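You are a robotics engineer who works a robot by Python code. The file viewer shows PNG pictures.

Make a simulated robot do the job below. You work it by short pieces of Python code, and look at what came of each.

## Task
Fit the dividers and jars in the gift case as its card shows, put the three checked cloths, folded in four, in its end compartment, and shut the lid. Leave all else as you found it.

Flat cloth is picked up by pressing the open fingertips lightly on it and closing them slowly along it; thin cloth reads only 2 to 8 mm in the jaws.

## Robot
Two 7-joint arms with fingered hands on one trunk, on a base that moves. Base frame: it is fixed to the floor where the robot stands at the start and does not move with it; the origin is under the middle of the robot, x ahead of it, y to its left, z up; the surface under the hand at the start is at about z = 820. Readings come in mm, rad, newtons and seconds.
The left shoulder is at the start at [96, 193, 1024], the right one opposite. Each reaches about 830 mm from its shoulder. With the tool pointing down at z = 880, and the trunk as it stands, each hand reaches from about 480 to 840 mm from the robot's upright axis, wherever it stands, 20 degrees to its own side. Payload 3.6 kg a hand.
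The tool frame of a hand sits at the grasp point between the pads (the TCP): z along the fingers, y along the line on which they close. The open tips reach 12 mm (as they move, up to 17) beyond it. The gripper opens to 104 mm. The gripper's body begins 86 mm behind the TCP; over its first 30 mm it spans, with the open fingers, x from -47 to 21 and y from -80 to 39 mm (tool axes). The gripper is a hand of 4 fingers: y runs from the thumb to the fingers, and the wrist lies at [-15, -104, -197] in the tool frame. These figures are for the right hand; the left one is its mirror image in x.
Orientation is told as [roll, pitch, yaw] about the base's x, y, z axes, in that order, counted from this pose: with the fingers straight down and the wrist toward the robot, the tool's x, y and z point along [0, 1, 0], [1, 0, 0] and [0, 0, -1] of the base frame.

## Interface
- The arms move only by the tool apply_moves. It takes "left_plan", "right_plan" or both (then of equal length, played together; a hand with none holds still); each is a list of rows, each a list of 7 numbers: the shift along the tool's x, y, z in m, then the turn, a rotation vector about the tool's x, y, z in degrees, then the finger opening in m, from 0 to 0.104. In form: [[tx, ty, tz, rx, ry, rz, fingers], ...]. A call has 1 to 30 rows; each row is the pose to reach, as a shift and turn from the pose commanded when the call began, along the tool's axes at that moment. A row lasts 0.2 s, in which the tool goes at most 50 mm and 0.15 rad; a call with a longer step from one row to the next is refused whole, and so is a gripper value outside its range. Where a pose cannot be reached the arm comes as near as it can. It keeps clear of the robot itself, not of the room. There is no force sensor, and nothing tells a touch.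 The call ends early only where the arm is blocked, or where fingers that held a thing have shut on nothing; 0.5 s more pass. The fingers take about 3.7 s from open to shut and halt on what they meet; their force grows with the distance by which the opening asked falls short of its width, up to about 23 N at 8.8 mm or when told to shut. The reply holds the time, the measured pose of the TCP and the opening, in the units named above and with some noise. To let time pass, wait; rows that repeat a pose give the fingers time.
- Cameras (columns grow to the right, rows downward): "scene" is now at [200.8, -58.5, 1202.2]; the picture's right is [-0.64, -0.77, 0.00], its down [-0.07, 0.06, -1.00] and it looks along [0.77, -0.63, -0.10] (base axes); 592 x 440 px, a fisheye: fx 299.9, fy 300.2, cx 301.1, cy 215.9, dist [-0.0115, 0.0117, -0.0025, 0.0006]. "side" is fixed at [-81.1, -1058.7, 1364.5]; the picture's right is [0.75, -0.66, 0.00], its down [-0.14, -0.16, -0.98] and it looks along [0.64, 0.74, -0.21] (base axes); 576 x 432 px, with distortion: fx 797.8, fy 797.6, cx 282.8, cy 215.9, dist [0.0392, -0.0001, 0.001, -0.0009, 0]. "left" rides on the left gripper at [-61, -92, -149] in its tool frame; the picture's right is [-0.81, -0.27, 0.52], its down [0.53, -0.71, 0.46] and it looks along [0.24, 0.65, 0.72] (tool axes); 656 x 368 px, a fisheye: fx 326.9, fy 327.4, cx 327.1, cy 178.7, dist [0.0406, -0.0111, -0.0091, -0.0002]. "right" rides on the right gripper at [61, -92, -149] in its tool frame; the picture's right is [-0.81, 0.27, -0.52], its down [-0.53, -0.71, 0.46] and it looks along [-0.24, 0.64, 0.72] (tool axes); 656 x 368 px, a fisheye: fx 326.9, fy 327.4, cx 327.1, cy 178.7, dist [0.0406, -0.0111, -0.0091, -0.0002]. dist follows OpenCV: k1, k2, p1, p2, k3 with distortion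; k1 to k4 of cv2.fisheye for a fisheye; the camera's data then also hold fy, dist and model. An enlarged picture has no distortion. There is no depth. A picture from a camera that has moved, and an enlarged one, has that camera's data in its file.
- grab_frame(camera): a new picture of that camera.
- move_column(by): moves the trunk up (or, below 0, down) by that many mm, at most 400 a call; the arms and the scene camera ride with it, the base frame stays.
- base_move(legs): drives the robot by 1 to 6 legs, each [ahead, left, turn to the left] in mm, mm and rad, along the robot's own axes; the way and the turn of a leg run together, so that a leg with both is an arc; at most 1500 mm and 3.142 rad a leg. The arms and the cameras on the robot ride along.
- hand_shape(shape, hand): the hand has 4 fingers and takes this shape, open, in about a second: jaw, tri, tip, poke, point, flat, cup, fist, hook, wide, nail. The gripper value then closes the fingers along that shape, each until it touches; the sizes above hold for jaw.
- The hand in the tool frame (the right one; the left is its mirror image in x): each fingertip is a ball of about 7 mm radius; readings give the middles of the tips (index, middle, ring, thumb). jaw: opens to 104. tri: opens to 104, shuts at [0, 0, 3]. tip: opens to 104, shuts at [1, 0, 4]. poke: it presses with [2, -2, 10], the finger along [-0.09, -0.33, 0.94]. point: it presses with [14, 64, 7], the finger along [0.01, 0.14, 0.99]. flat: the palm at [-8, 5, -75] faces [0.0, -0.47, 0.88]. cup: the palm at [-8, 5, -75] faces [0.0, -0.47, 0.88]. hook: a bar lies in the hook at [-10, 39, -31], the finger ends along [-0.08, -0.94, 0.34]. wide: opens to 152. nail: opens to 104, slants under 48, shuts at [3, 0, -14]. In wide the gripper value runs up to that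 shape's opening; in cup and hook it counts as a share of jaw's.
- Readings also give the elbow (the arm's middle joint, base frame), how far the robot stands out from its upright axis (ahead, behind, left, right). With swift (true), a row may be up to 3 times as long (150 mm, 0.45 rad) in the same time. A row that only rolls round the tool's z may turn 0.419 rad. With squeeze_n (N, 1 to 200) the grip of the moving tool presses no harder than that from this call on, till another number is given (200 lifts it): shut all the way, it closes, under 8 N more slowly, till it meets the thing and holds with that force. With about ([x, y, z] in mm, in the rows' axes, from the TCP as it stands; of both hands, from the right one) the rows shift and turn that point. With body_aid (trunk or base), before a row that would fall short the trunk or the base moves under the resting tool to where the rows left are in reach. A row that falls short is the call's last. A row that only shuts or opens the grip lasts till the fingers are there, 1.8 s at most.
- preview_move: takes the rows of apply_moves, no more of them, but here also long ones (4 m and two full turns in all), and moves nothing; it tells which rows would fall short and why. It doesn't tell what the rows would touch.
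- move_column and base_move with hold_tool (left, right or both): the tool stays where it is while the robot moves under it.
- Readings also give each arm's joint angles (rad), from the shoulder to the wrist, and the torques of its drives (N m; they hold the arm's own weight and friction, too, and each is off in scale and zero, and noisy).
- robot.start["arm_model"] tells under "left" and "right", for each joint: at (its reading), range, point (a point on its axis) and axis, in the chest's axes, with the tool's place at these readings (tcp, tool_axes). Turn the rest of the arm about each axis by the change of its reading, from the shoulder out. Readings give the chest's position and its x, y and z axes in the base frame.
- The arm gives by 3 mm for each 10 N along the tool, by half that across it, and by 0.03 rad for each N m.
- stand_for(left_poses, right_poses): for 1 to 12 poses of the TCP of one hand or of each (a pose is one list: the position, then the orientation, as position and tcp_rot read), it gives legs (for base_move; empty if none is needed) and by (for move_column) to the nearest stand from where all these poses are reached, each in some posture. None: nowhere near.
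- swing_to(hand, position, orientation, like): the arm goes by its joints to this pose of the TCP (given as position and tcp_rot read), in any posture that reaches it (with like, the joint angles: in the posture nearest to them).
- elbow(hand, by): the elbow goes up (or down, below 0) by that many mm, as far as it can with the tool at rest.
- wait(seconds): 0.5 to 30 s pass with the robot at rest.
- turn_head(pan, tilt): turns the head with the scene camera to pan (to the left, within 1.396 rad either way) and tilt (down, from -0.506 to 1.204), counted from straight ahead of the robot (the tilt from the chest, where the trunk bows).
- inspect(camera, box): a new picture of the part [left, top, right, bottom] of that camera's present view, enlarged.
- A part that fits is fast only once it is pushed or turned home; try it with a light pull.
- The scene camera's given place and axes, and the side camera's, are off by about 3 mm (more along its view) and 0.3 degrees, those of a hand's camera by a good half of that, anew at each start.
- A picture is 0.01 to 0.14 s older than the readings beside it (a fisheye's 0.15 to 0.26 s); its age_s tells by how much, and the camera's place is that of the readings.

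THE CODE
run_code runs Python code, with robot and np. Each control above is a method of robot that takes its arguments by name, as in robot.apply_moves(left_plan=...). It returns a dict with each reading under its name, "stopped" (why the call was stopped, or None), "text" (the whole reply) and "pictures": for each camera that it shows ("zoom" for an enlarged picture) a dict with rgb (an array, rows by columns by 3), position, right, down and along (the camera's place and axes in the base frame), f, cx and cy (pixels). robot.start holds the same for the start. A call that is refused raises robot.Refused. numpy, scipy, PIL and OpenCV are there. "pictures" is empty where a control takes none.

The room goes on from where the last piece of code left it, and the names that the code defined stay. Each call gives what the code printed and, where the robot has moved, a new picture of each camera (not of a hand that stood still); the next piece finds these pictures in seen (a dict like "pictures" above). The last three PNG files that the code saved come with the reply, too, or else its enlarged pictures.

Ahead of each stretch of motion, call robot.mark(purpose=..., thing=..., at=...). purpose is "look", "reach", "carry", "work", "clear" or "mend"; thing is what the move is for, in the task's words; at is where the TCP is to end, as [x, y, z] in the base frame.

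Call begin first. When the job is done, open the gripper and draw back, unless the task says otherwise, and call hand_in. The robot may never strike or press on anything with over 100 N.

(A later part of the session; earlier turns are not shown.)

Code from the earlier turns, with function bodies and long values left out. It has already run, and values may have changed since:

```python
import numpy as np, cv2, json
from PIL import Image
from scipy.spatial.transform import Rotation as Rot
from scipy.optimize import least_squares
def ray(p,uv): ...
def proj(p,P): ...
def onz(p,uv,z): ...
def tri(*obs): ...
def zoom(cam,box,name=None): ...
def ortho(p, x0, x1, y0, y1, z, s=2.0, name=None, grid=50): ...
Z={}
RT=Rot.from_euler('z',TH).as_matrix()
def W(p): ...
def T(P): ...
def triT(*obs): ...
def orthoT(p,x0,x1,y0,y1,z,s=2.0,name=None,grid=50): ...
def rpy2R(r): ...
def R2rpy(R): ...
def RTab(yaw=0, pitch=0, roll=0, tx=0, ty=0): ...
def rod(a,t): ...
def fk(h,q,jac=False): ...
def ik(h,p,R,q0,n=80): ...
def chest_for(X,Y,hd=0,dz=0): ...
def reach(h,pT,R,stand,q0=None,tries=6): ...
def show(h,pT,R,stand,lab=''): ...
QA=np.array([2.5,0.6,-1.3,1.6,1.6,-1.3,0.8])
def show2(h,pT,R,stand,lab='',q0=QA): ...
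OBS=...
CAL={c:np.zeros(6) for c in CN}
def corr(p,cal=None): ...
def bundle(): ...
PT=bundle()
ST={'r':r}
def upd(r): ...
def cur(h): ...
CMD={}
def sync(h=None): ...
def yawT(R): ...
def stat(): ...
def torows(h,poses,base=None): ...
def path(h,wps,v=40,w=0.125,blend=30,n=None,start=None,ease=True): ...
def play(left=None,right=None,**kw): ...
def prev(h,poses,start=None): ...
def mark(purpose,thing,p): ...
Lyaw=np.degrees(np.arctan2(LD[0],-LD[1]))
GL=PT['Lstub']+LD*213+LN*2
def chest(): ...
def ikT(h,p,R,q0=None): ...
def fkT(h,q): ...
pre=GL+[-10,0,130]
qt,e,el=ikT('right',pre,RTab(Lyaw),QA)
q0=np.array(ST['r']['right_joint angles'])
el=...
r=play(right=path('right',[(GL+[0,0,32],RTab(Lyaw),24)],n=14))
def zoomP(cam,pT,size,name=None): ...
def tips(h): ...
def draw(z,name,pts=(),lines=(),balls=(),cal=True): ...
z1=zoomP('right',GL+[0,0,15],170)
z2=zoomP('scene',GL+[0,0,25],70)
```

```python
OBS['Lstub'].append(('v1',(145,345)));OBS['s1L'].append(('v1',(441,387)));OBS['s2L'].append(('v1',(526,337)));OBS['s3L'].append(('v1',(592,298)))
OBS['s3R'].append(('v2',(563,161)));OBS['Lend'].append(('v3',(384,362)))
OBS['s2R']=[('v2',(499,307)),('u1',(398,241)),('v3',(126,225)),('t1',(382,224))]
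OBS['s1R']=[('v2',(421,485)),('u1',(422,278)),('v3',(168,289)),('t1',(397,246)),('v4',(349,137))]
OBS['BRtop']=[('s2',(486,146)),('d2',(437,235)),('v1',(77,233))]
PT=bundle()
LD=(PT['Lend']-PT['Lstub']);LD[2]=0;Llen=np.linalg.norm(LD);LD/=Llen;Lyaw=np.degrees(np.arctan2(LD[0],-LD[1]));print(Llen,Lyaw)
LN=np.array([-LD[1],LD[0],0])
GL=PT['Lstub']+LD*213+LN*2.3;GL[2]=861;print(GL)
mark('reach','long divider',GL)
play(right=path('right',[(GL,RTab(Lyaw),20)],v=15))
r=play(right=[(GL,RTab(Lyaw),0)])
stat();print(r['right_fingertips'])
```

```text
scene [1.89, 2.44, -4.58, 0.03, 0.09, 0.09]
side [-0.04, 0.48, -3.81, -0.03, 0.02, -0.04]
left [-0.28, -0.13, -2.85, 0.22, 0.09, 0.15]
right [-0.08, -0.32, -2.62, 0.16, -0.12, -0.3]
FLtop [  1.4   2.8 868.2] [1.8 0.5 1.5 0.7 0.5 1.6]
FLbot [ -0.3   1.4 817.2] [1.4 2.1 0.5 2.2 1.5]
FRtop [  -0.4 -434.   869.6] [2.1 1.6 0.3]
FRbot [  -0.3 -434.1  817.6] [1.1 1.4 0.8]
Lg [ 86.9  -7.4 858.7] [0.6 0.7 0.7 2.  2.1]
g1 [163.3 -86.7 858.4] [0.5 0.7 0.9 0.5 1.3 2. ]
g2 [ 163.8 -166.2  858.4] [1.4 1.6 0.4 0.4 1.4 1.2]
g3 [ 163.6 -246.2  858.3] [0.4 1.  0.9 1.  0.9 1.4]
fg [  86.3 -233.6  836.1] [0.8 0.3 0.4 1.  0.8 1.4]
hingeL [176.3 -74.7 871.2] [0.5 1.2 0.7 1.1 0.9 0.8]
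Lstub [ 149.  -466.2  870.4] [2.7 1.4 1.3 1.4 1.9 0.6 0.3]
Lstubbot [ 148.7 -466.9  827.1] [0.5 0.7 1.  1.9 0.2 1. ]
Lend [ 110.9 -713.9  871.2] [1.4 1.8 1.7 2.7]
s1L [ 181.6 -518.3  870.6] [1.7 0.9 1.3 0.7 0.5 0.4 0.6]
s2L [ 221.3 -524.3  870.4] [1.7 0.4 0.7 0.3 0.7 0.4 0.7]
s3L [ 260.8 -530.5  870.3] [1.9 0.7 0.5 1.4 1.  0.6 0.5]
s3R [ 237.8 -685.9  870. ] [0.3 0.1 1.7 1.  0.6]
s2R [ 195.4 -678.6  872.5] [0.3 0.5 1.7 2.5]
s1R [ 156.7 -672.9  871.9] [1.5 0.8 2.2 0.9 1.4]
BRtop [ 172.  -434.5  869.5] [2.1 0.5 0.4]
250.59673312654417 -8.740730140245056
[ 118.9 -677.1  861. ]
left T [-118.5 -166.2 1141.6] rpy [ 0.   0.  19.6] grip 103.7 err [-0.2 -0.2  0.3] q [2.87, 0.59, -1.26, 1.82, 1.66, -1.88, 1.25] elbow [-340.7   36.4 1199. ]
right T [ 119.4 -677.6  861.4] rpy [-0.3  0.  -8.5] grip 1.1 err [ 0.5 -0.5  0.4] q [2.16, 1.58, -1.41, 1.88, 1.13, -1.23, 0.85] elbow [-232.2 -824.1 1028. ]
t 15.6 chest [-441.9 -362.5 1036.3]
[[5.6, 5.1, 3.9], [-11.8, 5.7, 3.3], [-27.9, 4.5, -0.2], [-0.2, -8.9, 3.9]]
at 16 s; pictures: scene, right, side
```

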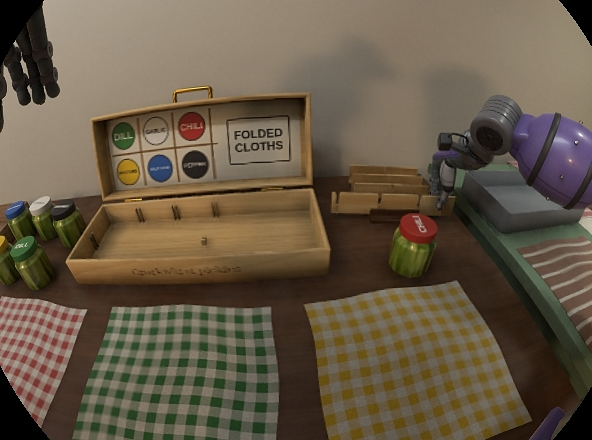

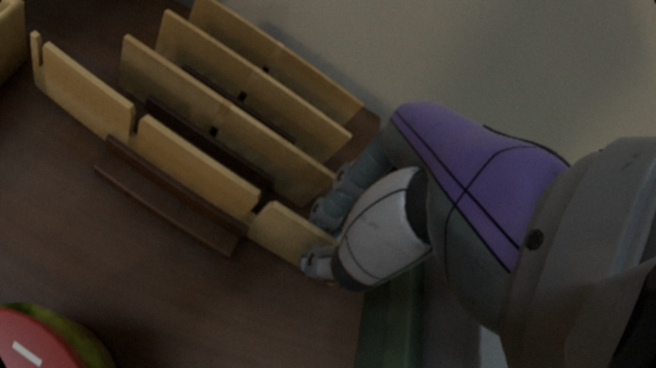

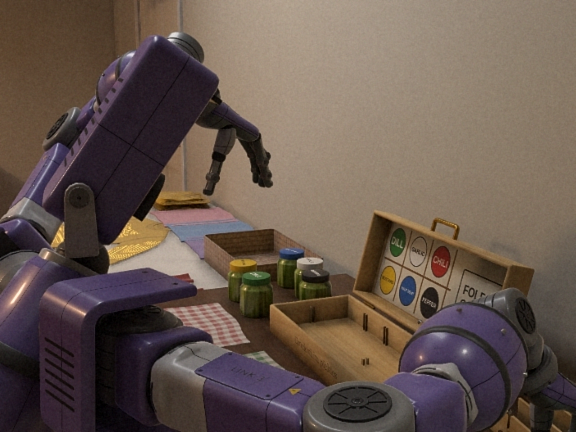

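```python
mark('carry','long divider',GL+[0,0,100])
r=play(right=path('right',[(GL+[0,0,35],None,0,14),(GL+[-8,0,100],None,0,35)]))
stat();print(r['right_fingertips'])
```

```text
left T [-118.5 -166.2 1141.6] rpy [ 0.   0.  19.6] grip 103.7 err [-0.2 -0.2  0.3] q [2.87, 0.59, -1.26, 1.82, 1.66, -1.88, 1.25] elbow [-340.7   36.4 1199. ]
right T [ 110.5 -677.4  961.1] rpy [-0.3  0.  -8.6] grip 0.0 err [-0.4 -0.4  0.1] q [2.29, 1.51, -1.21, 1.82, 1.23, -1.52, 0.73] elbow [-217.1 -815.6 1038. ]
t 17.3 chest [-441.9 -362.6 1036.3]
[[8.5, 4.8, 5.0], [-10.7, 4.9, 2.2], [-26.2, 4.0, 0.1], [0.3, -7.7, 1.9]]
at 17 s; pictures: scene, right, side
```

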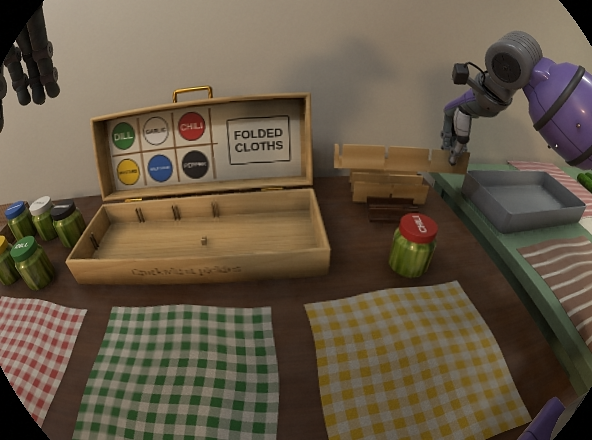

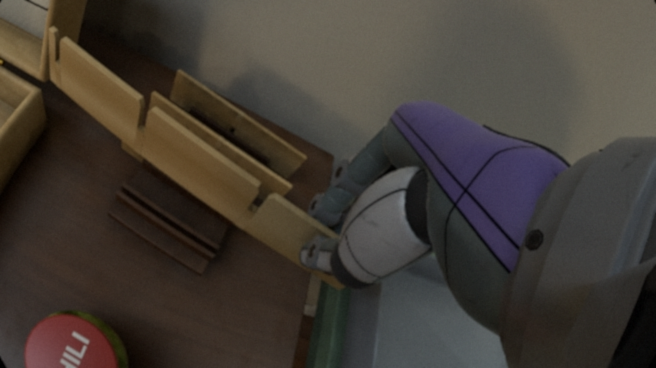

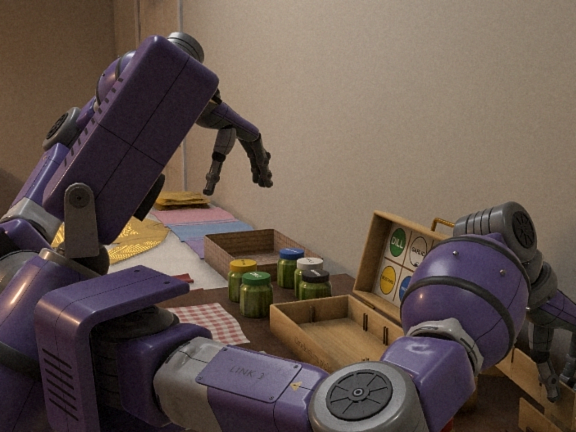

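```python
def toolpt(p,R,v): return np.array(p,float)+RT.T@R@np.array(v,float)
HR=np.array([25,-285,975.]);RR=RTab(100)
HL=toolpt(HR,RR,[98,-1.7-1.5,0]);RL=RTab(-80)
print(HL)
pr=path('right',[([60,-520,972],RTab(40),0),(HR,RR,0)],n=20)
pl=path('left',[(HL+[0,0,42],RL,28)],n=16)
q=None
for p,R,g in pr[::4]+pr[-1:]:
    q,e,el=ikT('right',p,R,q);print(p,'%.1f'%e,q.round(2).tolist(),el,toolpt(p,R,[213,0,35]))
q=None
for p,R,g in pl[::4]+pl[-1:]:
    q,e,el=ikT('left',p,R,q);print(p,'%.1f'%e,q.round(2).tolist(),el)
rr=robot.preview_move(left_plan=torows('left',pl+[pl[-1]]*4+[(HL,RL,28)]),right_plan=torows('right',pr+[pr[-1]]));print(rr['text'])
```

```text
[ -71.  -305.2  975. ]
[ 109.  -671.1  961.4] 0.1 [2.29, 1.51, -1.21, 1.83, 1.25, -1.52, 0.72] [-217.5 -816.3 1038. ] [ 134.5 -459.7  926.4]
[  85.1 -597.5  966.6] 0.2 [2.3, 1.48, -1.19, 1.93, 1.43, -1.43, 0.5] [-209.1 -811.6 1039.6] [  26.6 -392.7  931.6]
[  60.9 -520.2  971.7] 0.2 [2.3, 1.38, -1.18, 1.95, 1.61, -1.38, 0.25] [-181.9 -794.2 1042.9] [ -75.2 -356.3  936.7]
[  46.3 -428.2  973.2] 0.3 [2.29, 1.16, -1.19, 1.87, 1.75, -1.35, -0.0] [-130.  -747.8 1047.1] [-144.2 -333.   938.2]
[  32.5 -335.1  974.4] 0.0 [2.28, 0.87, -1.19, 1.69, 1.87, -1.38, -0.3] [ -80.4 -672.8 1050.8] [-180.3 -324.7  939.4]
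[  25. -285.  975.] 0.1 [2.28, 0.69, -1.19, 1.54, 1.93, -1.42, -0.49] [ -61.3 -620.6 1053. ] [-184.8 -322.   940. ]
[-117.2 -169.4 1138.3] 0.1 [2.85, 0.59, -1.25, 1.83, 1.66, -1.86, 1.22] [-339.6   38.3 1195.9]
[-104.4 -206.9 1104.8] 0.2 [2.69, 0.61, -1.17, 1.89, 1.69, -1.63, 0.87] [-321.2   49.7 1160.5]
[ -91.4 -245.2 1070.6] 0.0 [2.53, 0.56, -1.12, 1.86, 1.76, -1.47, 0.44] [-292.4   45.7 1122.8]
[ -78.4 -283.5 1036.4] 0.0 [2.38, 0.43, -1.1, 1.73, 1.88, -1.43, -0.05] [-255.1   20.5 1087.5]
[ -71.  -305.2 1017. ] 0.1 [2.32, 0.33, -1.09, 1.61, 1.94, -1.47, -0.34] [-232.9   -4.4 1070.9]
every row is in reach
left fingertips at the last pose, as now bent (base frame): [[685.0, -253.0, 972.0], [702.0, -257.0, 971.0], [718.0, -260.0, 975.0], [710.0, -138.0, 973.0]]
right fingertips at the last pose, as now bent (base frame): [[790.0, -203.0, 969.0], [809.0, -206.0, 971.0], [825.0, -210.0, 973.0], [795.0, -217.0, 971.0]]
at 17 s; pictures: scene, side
```

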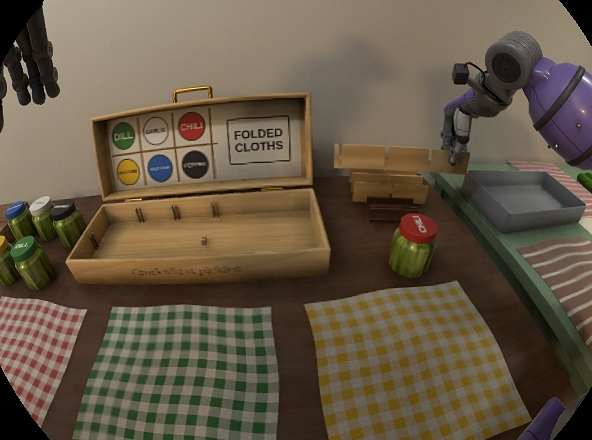

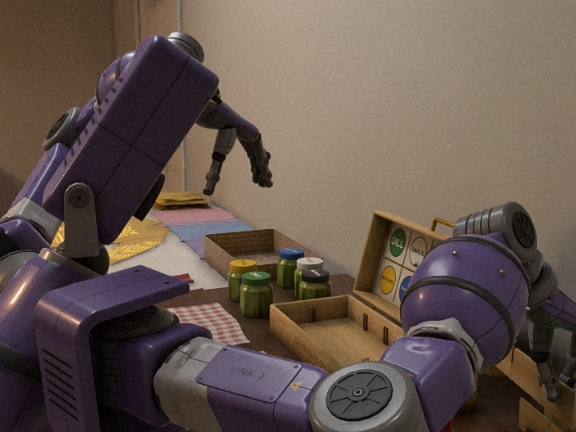

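```python
mark('carry','long divider',HR)
r=play(left=pl,right=pr)
stat();print(r['right_fingertips'],r['left_fingertips'])
pR,RRm=cur('right')
def divlines(p,R,x0,x1,y,z0):
    f=lambda *v: toolpt(p,R,v)
    return [[f(x0,y-2.1,z0),f(x1,y-2.1,z0),f(x1,y+2.1,z0),f(x0,y+2.1,z0),f(x0,y-2.1,z0)],[f(x1,y-2.1,z0),f(x1,y-2.1,z0+43.5),f(x1,y+2.1,z0+43.5),f(x1,y+2.1,z0)]]
Ls=divlines(pR,RRm,-38,213,-1.7,-9.5)
z1=zoomP('scene',HL+[-40,-5,0],190);draw(z1,'a',balls=tips('left'),lines=Ls)
z2=zoomP('left',HL+[-30,-5,5],230);draw(z2,'b',balls=tips('left'),lines=Ls)
z3=zoomP('right',HL+[-30,-5,5],230);draw(z3,'c',balls=tips('left'),lines=Ls)
```

```text
left T [ -70.7 -305.4 1017.8] rpy [  0.    0.1 -80. ] grip 27.9 err [ 0.2 -0.3  0.8] q [2.31, 0.32, -1.07, 1.6, 1.93, -1.49, -0.34] elbow [-231.2   -6.8 1068. ]
right T [  24.9 -285.5  973.5] rpy [  0.    0.3 100. ] grip 0.0 err [-0.1 -0.5 -1.5] q [2.26, 0.68, -1.16, 1.54, 1.9, -1.45, -0.48] elbow [ -59.8 -617.5 1047. ]
t 21.8 chest [-441.8 -362.6 1035.9]
[[5.2, 4.6, 4.1], [-9.4, 4.4, 1.6], [-28.0, 2.6, 0.0], [-0.1, -8.1, 2.0]] [[-6.1, 21.1, 4.1], [10.3, 21.0, 3.7], [27.5, 22.5, -0.9], [0.0, -21.6, 3.1]]
at 22 s; pictures: scene, right, left, side, a.png, b.png, c.png
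```

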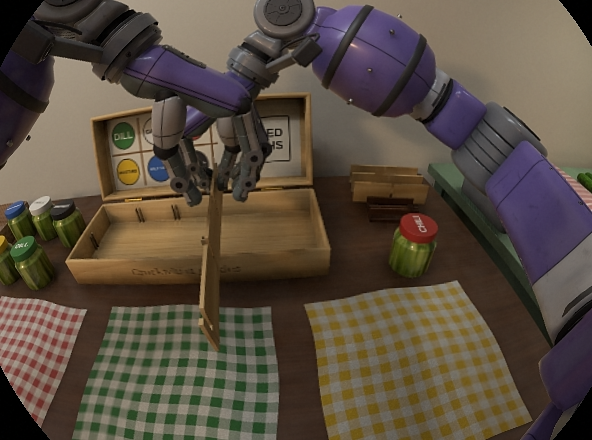

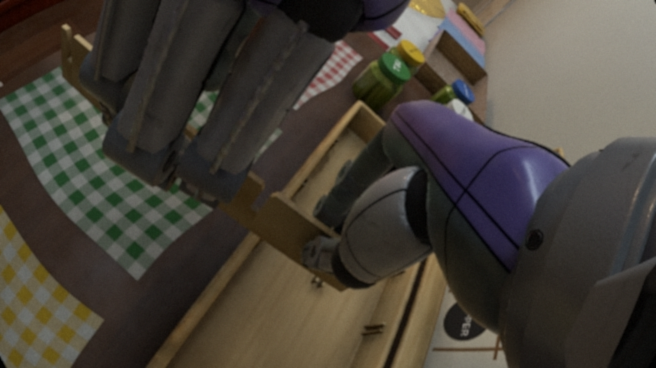

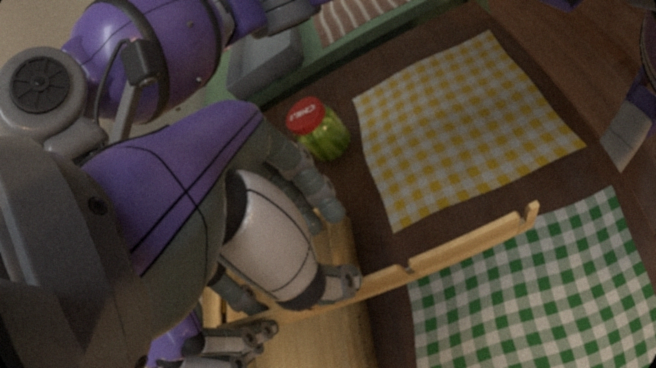

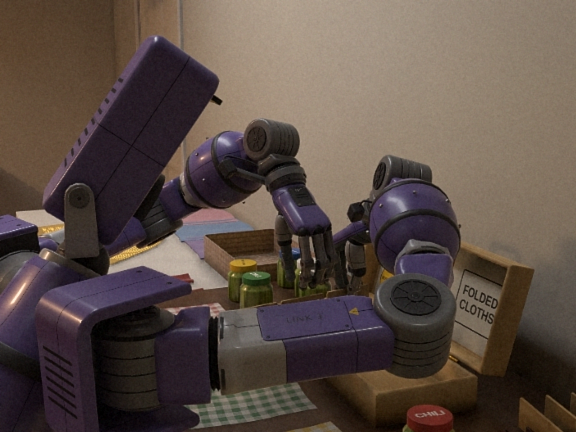

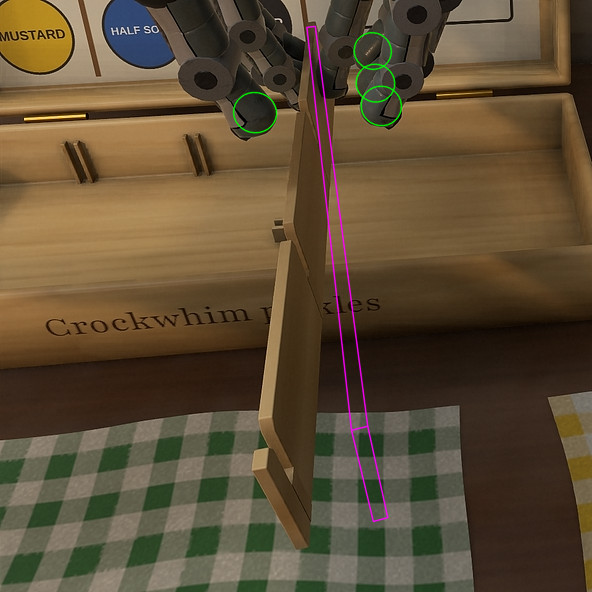

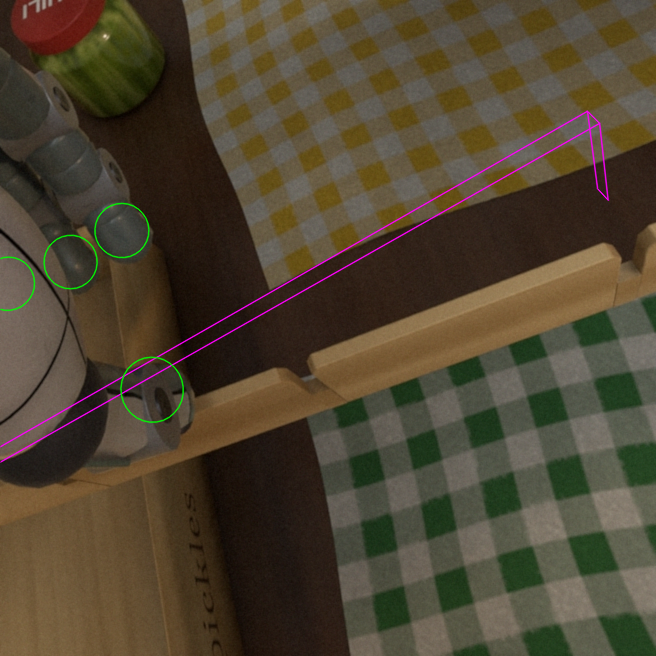

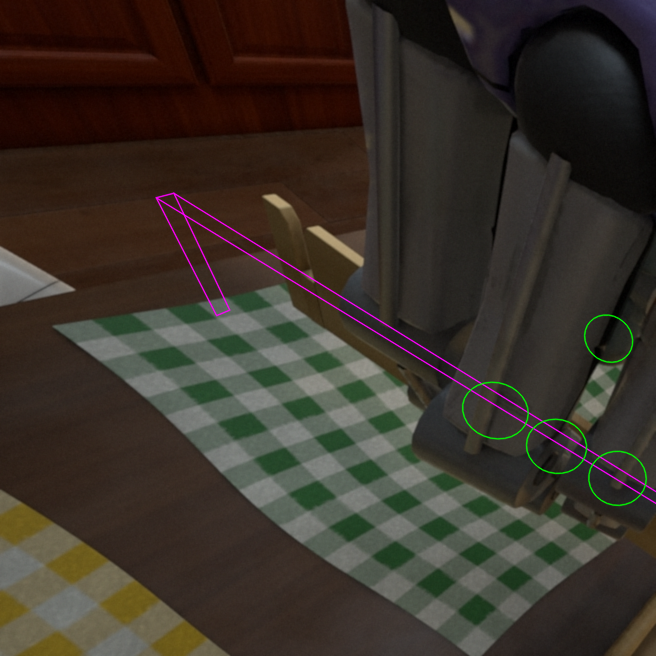

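```python
def onplaneT(z,uv,p0,n):
    o,d=ray(corr(z),uv);o=T(o);d=RT.T@d
    return o+d*np.dot(np.array(p0)-o,n)/np.dot(d,n)
for uv in [(26,311),(40,311),(57,311),(205,313),(224,313),(372,317),(391,317),(548,320),(22,385),(522,396),(41,349),(51,349),(203,352),(213,352)]:
    P=onplaneT(Z['u1'],uv,PT['Lstub'],LN);print(uv,'s %.1f z %.1f'%(np.dot(P-PT['Lstub'],LD),P[2]))
HD=43.6;TD=4.2;LL=250.6
def longprof():
    pr=[(0,-HD),(0,0)]
    for c in(11.3,91,170.7): pr+=[(c-5.3,0),(c-2.9,-3.5),(c-2.9,-22),(c+2.9,-22),(c+2.9,-3.5),(c+5.3,0)]
    return pr+[(LL,0),(LL,-HD),(0,-HD)]
def fitpose(obs,p0,R0_,prior=None):
    cs=[corr(z) for z,_,_ in obs]
    def res(x):
        R=Rot.from_rotvec(x[3:]/100).as_matrix()@R0_
        r=np.concatenate([proj(c,W(x[:3]+R@np.array(m,float)))[0]-uv for c,(z,m,uv) in zip(cs,obs)])
        return np.r_[r,x[3:]*0.02] if prior is None else np.r_[r,prior(x[:3],R)]
    s=least_squares(res,np.r_[p0,0,0,0],loss='soft_l1',f_scale=2)
    print('resid',np.round(np.hypot(*res(s.x)[:2*len(obs)].reshape(-1,2).T),1))
    R=Rot.from_rotvec(s.x[3:]/100).as_matrix()@R0_
    print('pos',s.x[:3],'rpy',np.round(Rot.from_matrix(R).as_euler('xyz',degrees=True),2).tolist());return s.x[:3],R
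def proflines(prof,p,R): return [[p+R@np.array([s,t,h]) for s,h in prof] for t in(-TD/2,TD/2)]
obs=[(z1,(0,0,0),(259,469.5)),(z1,(0,0,-HD),(304,548)),(z1,(85.7,0,0),(285,240.5)),(z1,(16.6,0,0),(265.5,418.5)),
     (z3,(0,0,0),(268.5,195.5)),(z2,(16.6,0,0),(609,246)),(z2,(85.7,0,0),(315,357)),(z2,(96.3,0,0),(280,370))]
dp,dR=fitpose(obs,[-185,-300,980],np.eye(3))
for z,n in((z1,'a'),(z2,'b'),(z3,'c')): draw(z,n,lines=proflines(longprof(),dp,dR))
```

```text
(26, 311) s -0.4 z 871.0
(40, 311) s 6.4 z 871.1
(57, 311) s 14.7 z 871.3
(205, 313) s 86.2 z 871.9
(224, 313) s 95.3 z 872.1
(372, 317) s 166.3 z 871.5
(391, 317) s 175.3 z 871.7
(548, 320) s 249.7 z 871.8
(22, 385) s 0.2 z 827.0
(522, 396) s 251.3 z 827.1
(41, 349) s 8.4 z 849.1
(51, 349) s 13.3 z 849.2
(203, 352) s 88.6 z 849.3
(213, 352) s 93.5 z 849.5
resid [4.9 0.8 2.2 0.6 1.8 7.  1.7 3.5]
pos [-189.7 -297.9  974.6] rpy [-4.75, -3.95, 4.0]
at 22 s; pictures: a.png, b.png, c.png
```

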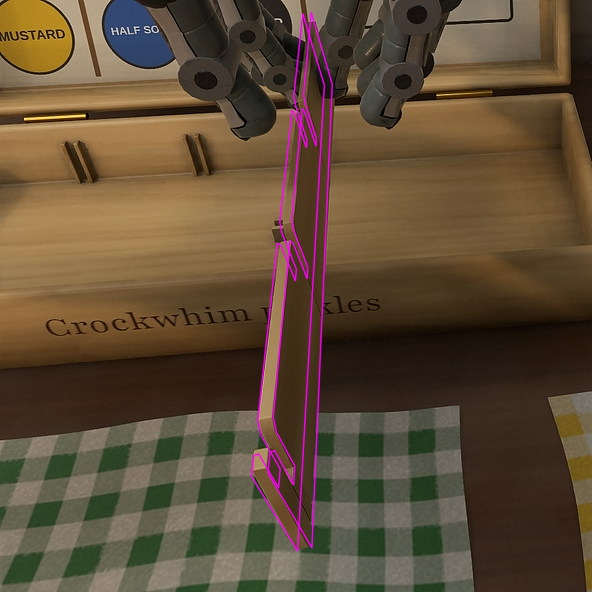

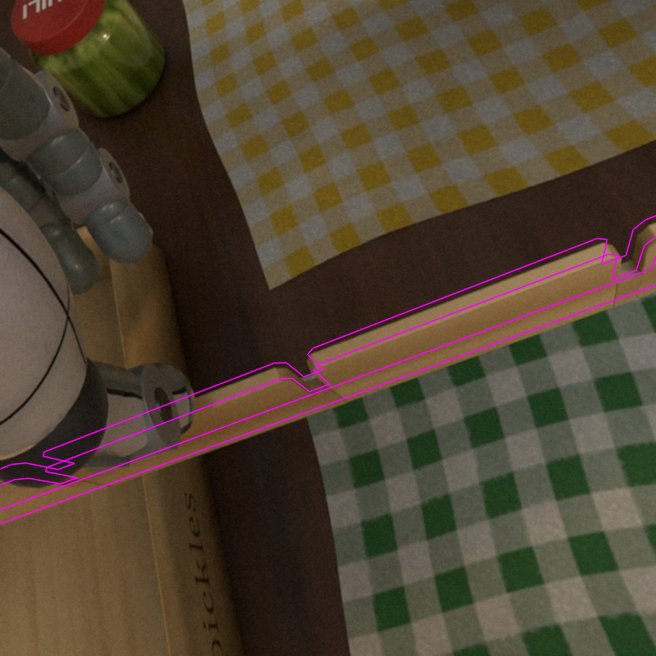

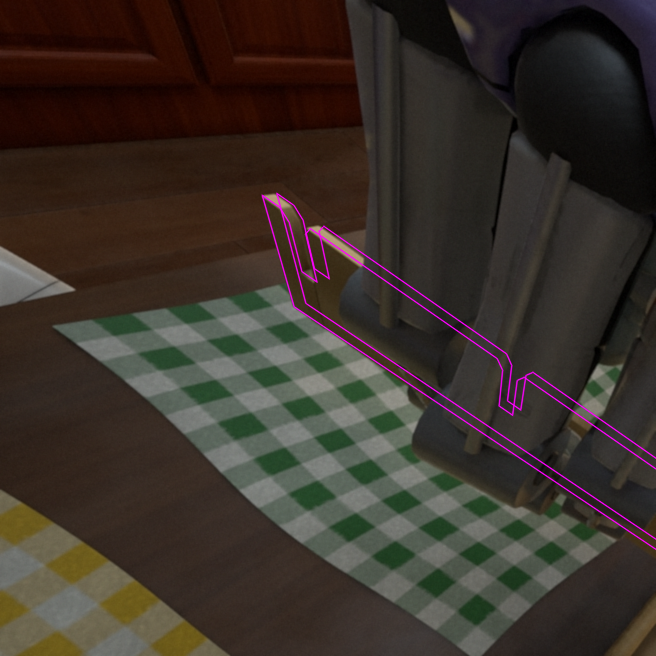

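```python
HD=44.2;TD=4.0;LL=250.6
def longprof():
    pr=[(0,-HD),(0,0)]
    for c in(10.8,90.8,170.8): pr+=[(c-4.4,0),(c-2.5,-3.5),(c-2.5,-22),(c+2.5,-22),(c+2.5,-3.5),(c+4.4,0)]
    return pr+[(LL,0),(LL,-HD),(0,-HD)]
obs=[(z1,(0,0,0),(259,469.5)),(z1,(0,0,-HD),(304,548)),(z1,(86.4,0,0),(285,240.5)),(z1,(15.2,0,0),(265.5,418.5)),
     (z3,(0,0,0),(268.5,195.5)),(z2,(15.2,0,0),(609,246)),(z2,(86.4,0,0),(315,357)),(z2,(95.2,0,0),(280,370))]
dp,dR=fitpose(obs,dp,dR)
RL2=RT@dR@RT.T@RTab(-90);HL2=dp+dR@np.array([118,-1.5,-11.5]);print(HL2,yawT(RL2))
mark('reach','long divider',HL2)
play(left=path('left',[(toolpt(HL2,RL2,[0,0,-28]),RL2,28),(HL2,RL2,22,14)],v=20))
r=play(left=[(HL2,RL2,0)],squeeze_n=12)
stat();print(r['right_fingertips'],r['left_fingertips'])
z1=zoomP('scene',HL+[-40,-5,0],190);draw(z1,'a',balls=tips('left'),lines=proflines(longprof(),dp,dR))
```

```text
resid [2.1 1.4 0.8 2.1 2.5 3.7 3.1 0.5]
pos [-189.2 -297.9  975.1] rpy [-4.65, -3.15, 3.92]
[ -70.9 -292.2  970.3] [  3.2  -4.6 -86.3]
left T [ -71.1 -292.2  970.8] rpy [  3.4  -4.6 -86.5] grip 0.0 err [-0.2 -0.   0.5] q [2.16, 0.41, -1.06, 1.71, 1.91, -1.4, -0.52] elbow [-245.2   18.  1023. ]
right T [  24.8 -284.9  973.1] rpy [-0.1  0.3 99.9] grip 0.0 err [-0.2  0.1 -1.9] q [2.25, 0.68, -1.16, 1.55, 1.9, -1.44, -0.48] elbow [ -60.4 -618.7 1047. ]
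t 24.5 chest [-441.9 -362.6 1036.2]
[[5.5, 5.7, 4.1], [-9.4, 4.4, 1.6], [-26.9, 3.7, -0.3], [-0.1, -8.1, 2.0]] [[-5.9, 4.0, 3.8], [11.4, 5.1, 3.3], [28.6, 4.6, 0.7], [0.4, -11.0, 3.1]]
at 24 s; pictures: scene, left, side, a.png
```

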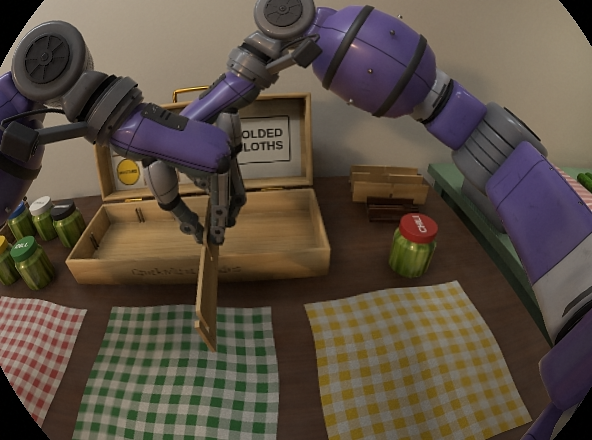

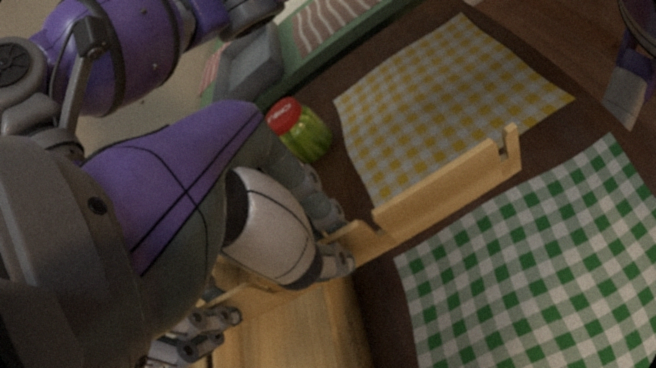

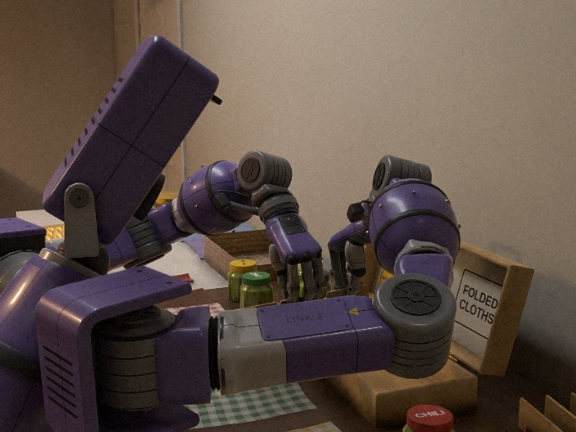

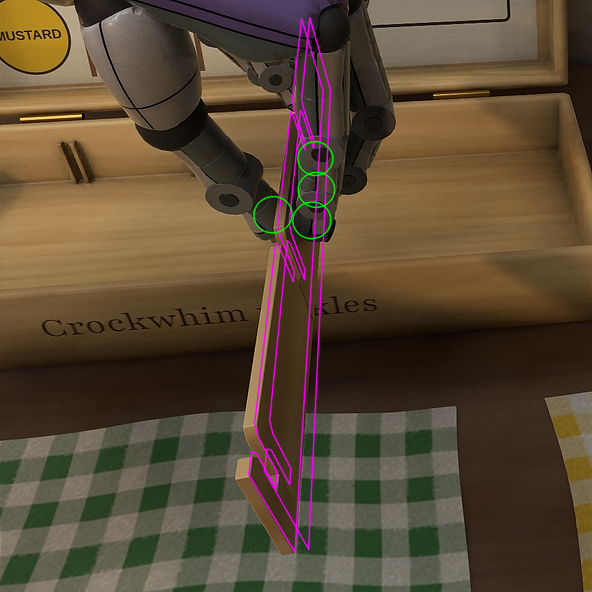

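```python
mark('clear','long divider',[45,-430,1010])
play(right=[(HR,RR,26)])
pr=path('right',[(HR+[8,-2,34],RR,26,25),([45,-430,1010],RTab(55),26)])
HOV=np.array([88.5,-139.5,919.])
pl=path('left',[([40,-180,955],RTab(-15),0),(HOV,RTab(0),0,25)])
mark('carry','long divider',HOV)
r=play(left=[CMD['left']]*4+pl,right=pr)
stat();print(r['left_fingertips'])
```

```text
left T [  89.2 -139.8  919.2] rpy [-0.1 -0.2 -0.1] grip 0.0 err [ 0.7 -0.3  0.2] q [2.26, 0.45, -1.35, 1.46, 1.19, -1.3, 0.68] elbow [-252.6   27.  1045. ]
right T [  45.  -430.1 1009.1] rpy [-0.4  0.3 55.1] grip 25.6 err [-0.  -0.1 -0.9] q [2.39, 1.12, -1.18, 1.87, 1.7, -1.44, 0.18] elbow [-126.5 -741.5 1063. ]
t 30.2 chest [-441.9 -362.6 1036.2]
[[-5.9, 4.0, 3.8], [9.7, 4.7, 2.6], [26.4, 4.1, 0.0], [0.3, -8.4, 4.0]]
at 30 s; pictures: scene, right, left, side
```

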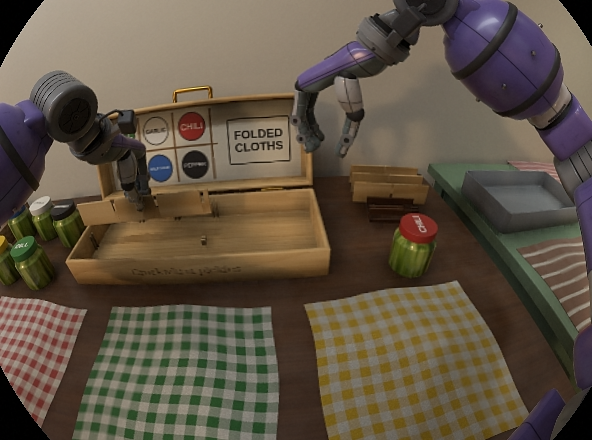

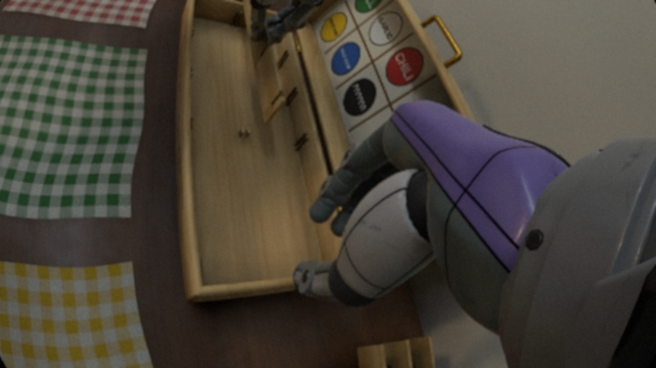

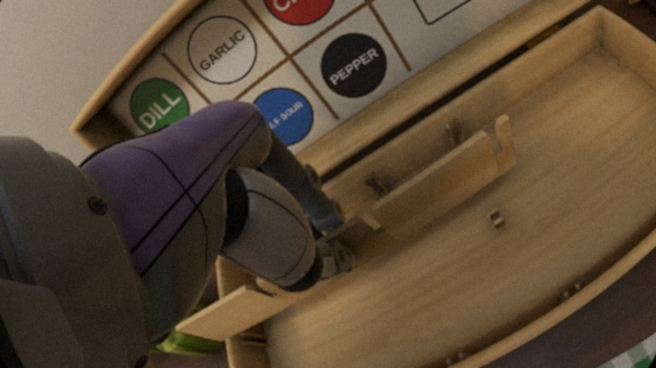

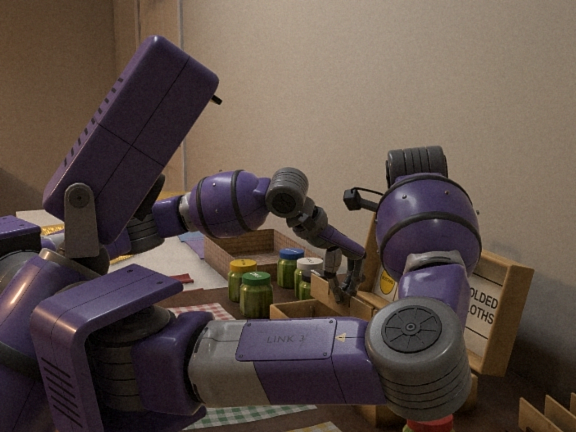

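```python
def zb(cam,box,name=None):
    z=zoom(cam,box,name);z['cam']=cam;return z
a1=zb('left',[450,105,570,235]);a2=zb('left',[170,268,290,368]);a3=zb('right',[225,55,315,150])
a4=zb('scene',[70,190,130,255]);a5=zb('scene',[175,185,235,250]);a6=zb('side',[295,255,355,300])
dp=np.array([86.5,-257.1,930.]);dR=Rot.from_euler('z',90,degrees=True).as_matrix()
gp=[PT[k] for k in('Lg','g1','g2','g3','fg')]
for z,n in((a1,'a'),(a2,'b'),(a3,'c')): draw(z,n,pts=gp)
```

```text
at 30 s; pictures: a.png, b.png, c.png
```

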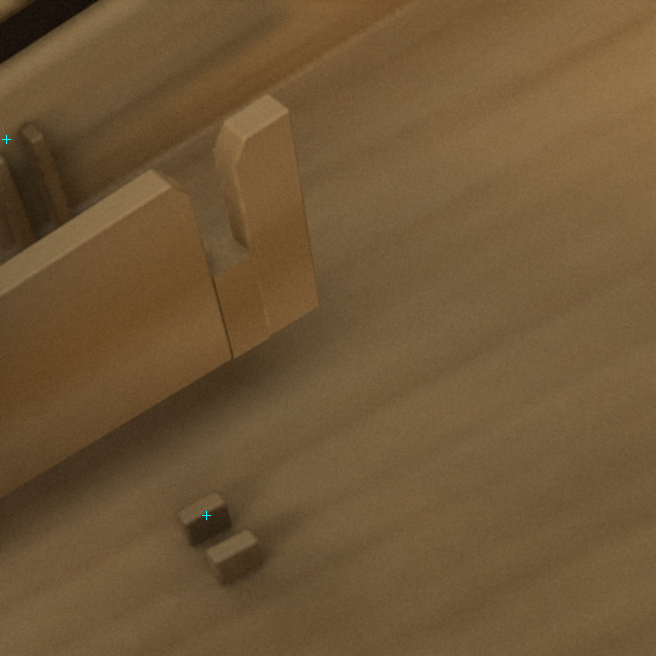

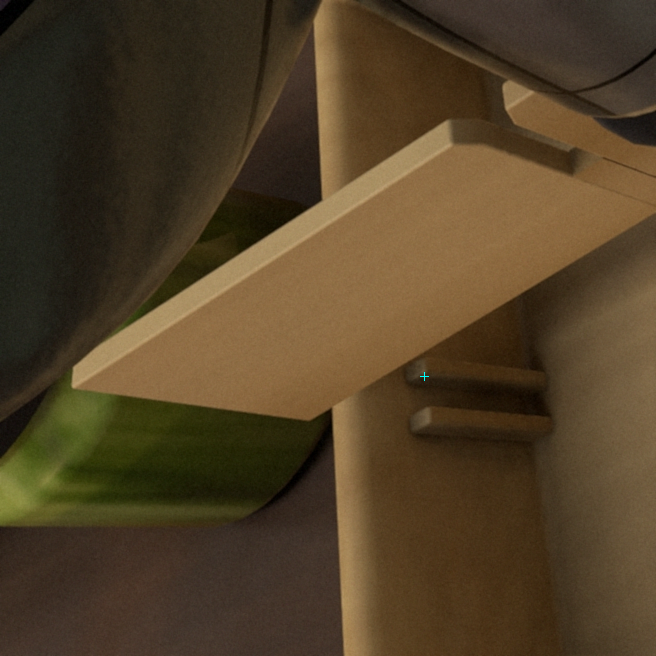

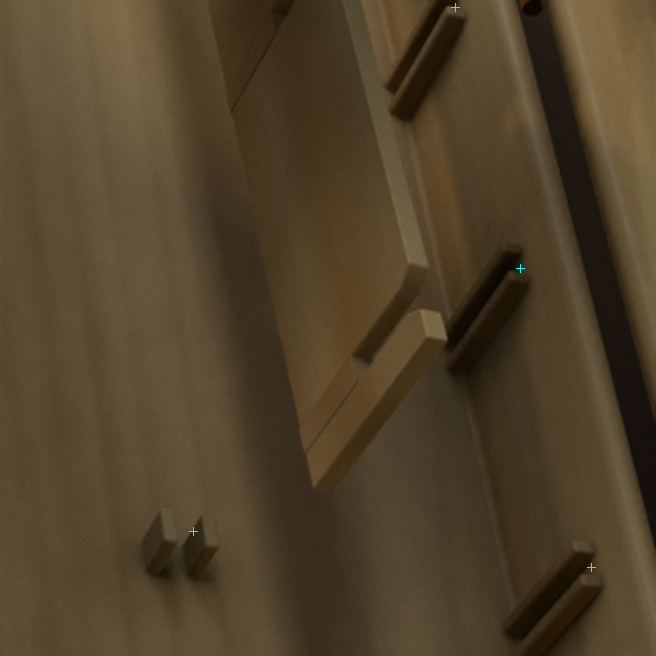

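```python
for z,n in((a4,'a'),(a5,'b'),(a6,'c')): draw(z,n,pts=gp)
```

```text
at 30 s; pictures: a.png, b.png, c.png
```

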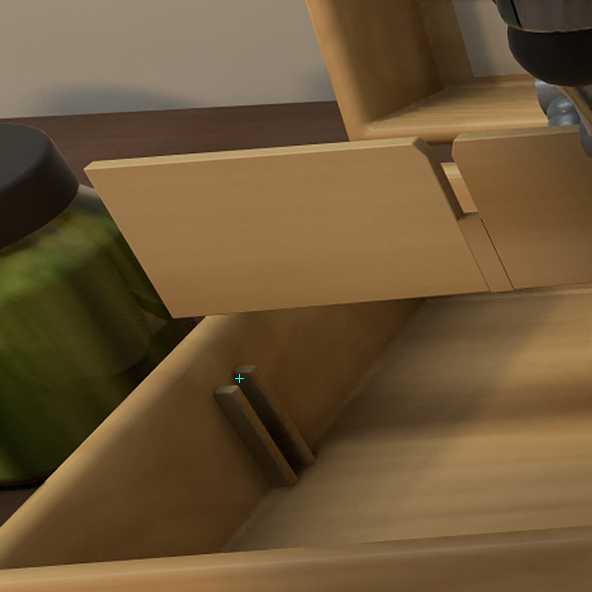

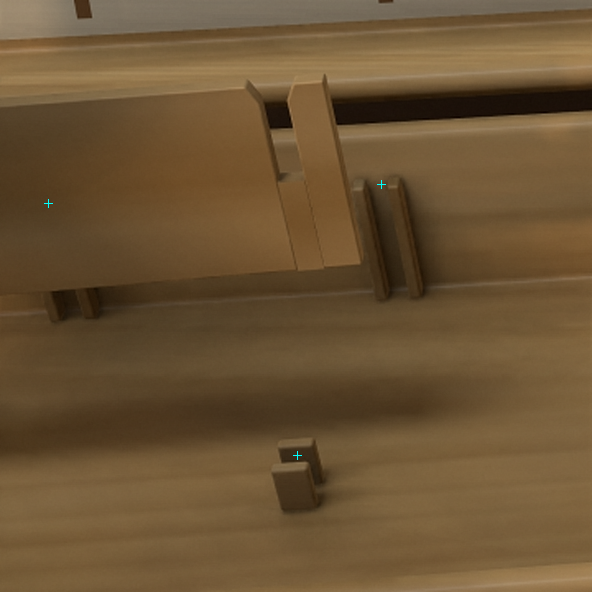

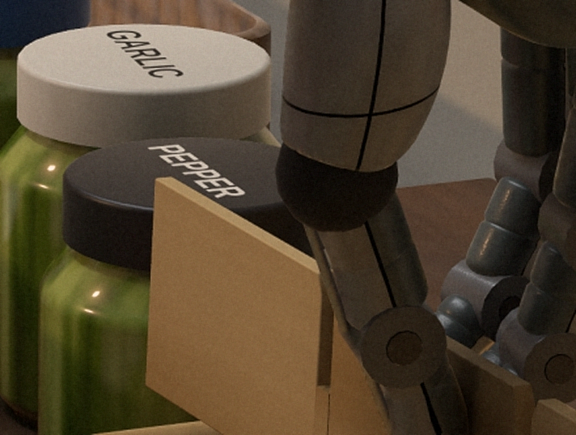

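```python
def joint(pobs,cobs,p0,R0_,known,sig=0.7):
    """pobs: (zoom, model pt, uv) of the part; cobs: (zoom,name,uv) of fixed points"""
    cams=sorted({z['cam'] for z,_,_ in pobs+cobs});names=sorted({n for _,n,_ in cobs})
    def unpack(x):
        cal={c:CAL[c]+x[6+6*i:12+6*i] for i,c in enumerate(cams)};o=6+6*len(cams)
        return x[:3],Rot.from_rotvec(x[3:6]/100).as_matrix()@R0_,cal,{n:known[n]+x[o+3*i:o+3*i+3] for i,n in enumerate(names)}
    def res(x):
        p,R,cal,K=unpack(x);cc={}
        def C(z):
            if id(z) not in cc: cc[id(z)]=corr(z,cal)
            return cc[id(z)]
        r=[(proj(C(z),W(p+R@np.array(m,float)))[0]-uv)/2 for z,m,uv in pobs]+[(proj(C(z),W(K[n]))[0]-uv)/2 for z,n,uv in cobs]
        r+=[x[6+6*i:12+6*i]/np.array([1.2,1.2,1.2,.25,.25,.25])/(0.4 if c=='side' else 1) for i,c in enumerate(cams)]
        r+=[x[6+6*len(cams):]/sig,x[3:6]*0.01]
        return np.concatenate(r)
    s=least_squares(res,np.r_[p0,np.zeros(3+6*len(cams)+3*len(names))],loss='soft_l1',f_scale=1.5)
    p,R,cal,K=unpack(s.x);n=len(pobs)+len(cobs)
    print('resid',np.round(2*np.hypot(*res(s.x)[:2*n].reshape(-1,2).T),1))
    for c in cams: print(c,np.round(cal[c]-CAL[c],2).tolist())
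    print({k:v.round(1).tolist() for k,v in K.items()})
    print('pos',p,'rpy',np.round(Rot.from_matrix(R).as_euler('xyz',degrees=True),2).tolist())
    return p,R,K,cal
pobs=[(a1,(0,2,0),(288,112)),(a1,(0,-2,0),(268,95)),(a1,(0,2,-HD),(319,305)),(a1,(13.3,2,-HD),(232,358)),
 (a3,(0,2,0),(428,339)),(a3,(0,-2,0),(447,342)),(a3,(0,2,-HD),(313,487)),(a3,(0,-2,-HD),(329,491)),
 (a5,(0,2,0),(325,81)),(a5,(0,2,-HD),(361,264)),
 (a2,(LL,2,0),(73,387)),(a2,(LL,-2,0),(73,368)),(a2,(LL,2,-HD),(311,420)),
 (a4,(LL,2,0),(84,170)),(a4,(LL,2,-HD),(174,318)),(a6,(LL,2,0),(156,180)),(a6,(LL,2,-HD),(146,385))]
cobs=[(a1,'fg',(215,524)),(a3,'fg',(190,529)),(a5,'fg',(293,454.5)),(a2,'Lg',(416.5,396)),(a4,'Lg',(235,380.5)),
 (a1,'g3',(13,146)),(a3,'g3',(587,564)),(a5,'g3',(377,183.5)),(a3,'g2',(515,264.5))]
dp,dR,K,cal=joint(pobs,cobs,dp,dR,PT)
for s in(0,23.5,LL): print(s,dp+dR@np.array([s,0,-HD]))
```

```text
resid [1.7 2.7 1.1 0.4 3.2 0.8 2.4 3.8 2.4 1.9 2.5 7.1 0.5 1.4 0.8 2.  1.7 2.5 0.6 2.3 0.6 1.  0.7 0.4 0.8 0.4]
left [-0.57, -2.04, 2.76, -0.03, 0.12, -0.07]
right [-0.13, -0.05, -0.2, -0.08, 0.14, -0.1]
scene [0.79, 0.54, -0.78, -0.03, 0.04, 0.18]
side [-0.03, -0.05, -0.01, 0.05, -0.04, -0.0]
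{'Lg': [86.7, -7.0, 858.7], 'fg': [86.6, -233.9, 836.0], 'g2': [163.6, -166.1, 858.3], 'g3': [163.5, -246.3, 858.3]}
pos [  93.  -256.6  928.1] rpy [2.33, 0.15, 91.77]
0 [  91.2 -256.8  883.9]
23.5 [  90.5 -233.3  883.9]
250.6 [ 83.5  -6.3 883.3]
at 30 s; pictures: none, as the robot has not moved
```

```python
def correct(h,dp,dR,tp,tR):
    p,R,g=CMD[h];D=tR@dR.T
    return np.array(tp)+D@(p-dp),RT@D@RT.T@R
Rz90=Rot.from_euler('z',90,degrees=True).as_matrix()
tp=np.array([86.6,-257.5,862+HD])
p1,R1=correct('left',dp,dR,tp,Rz90);print(p1,yawT(R1))
mark('carry','long divider',p1-[0,0,38])
play(left=path('left',[(p1+[0,0,11],R1,0),(p1,R1,0)],v=8))
stat()
dp,dR=tp,Rz90
a1=zb('left',[450,115,570,245]);a2=zb('left',[170,268,290,368]);a3=zb('right',[215,70,305,165])
a4=zb('scene',[70,200,130,265]);a5=zb('scene',[175,195,235,260])
def drawc(z,n,cal,**k):
    global CAL
    old=CAL;CAL={**old,**cal};draw(z,n,**k);CAL=old
for z,n in((a2,'a'),(a3,'b'),(a4,'c')): drawc(z,n,cal,pts=list(K.values()),lines=proflines(longprof(),dp,dR))
```

```text
[  86.1 -140.3  897.4] [ 0.2 -2.3 -1.8]
left T [  86.2 -140.6  898.3] rpy [ 0.2 -2.3 -1.8] grip 0.0 err [ 0.2 -0.3  0.9] q [2.21, 0.49, -1.35, 1.53, 1.13, -1.25, 0.69] elbow [-260.    36.1 1030. ]
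right T [  45.  -430.1 1009. ] rpy [-0.3  0.3 55.1] grip 25.6 err [-0.  -0.1 -1. ] q [2.39, 1.13, -1.18, 1.87, 1.7, -1.44, 0.18] elbow [-126.5 -741.5 1063. ]
t 31.4 chest [-441.9 -362.5 1036.2]
at 31 s; pictures: scene, left, side, a.png, b.png, c.png
```

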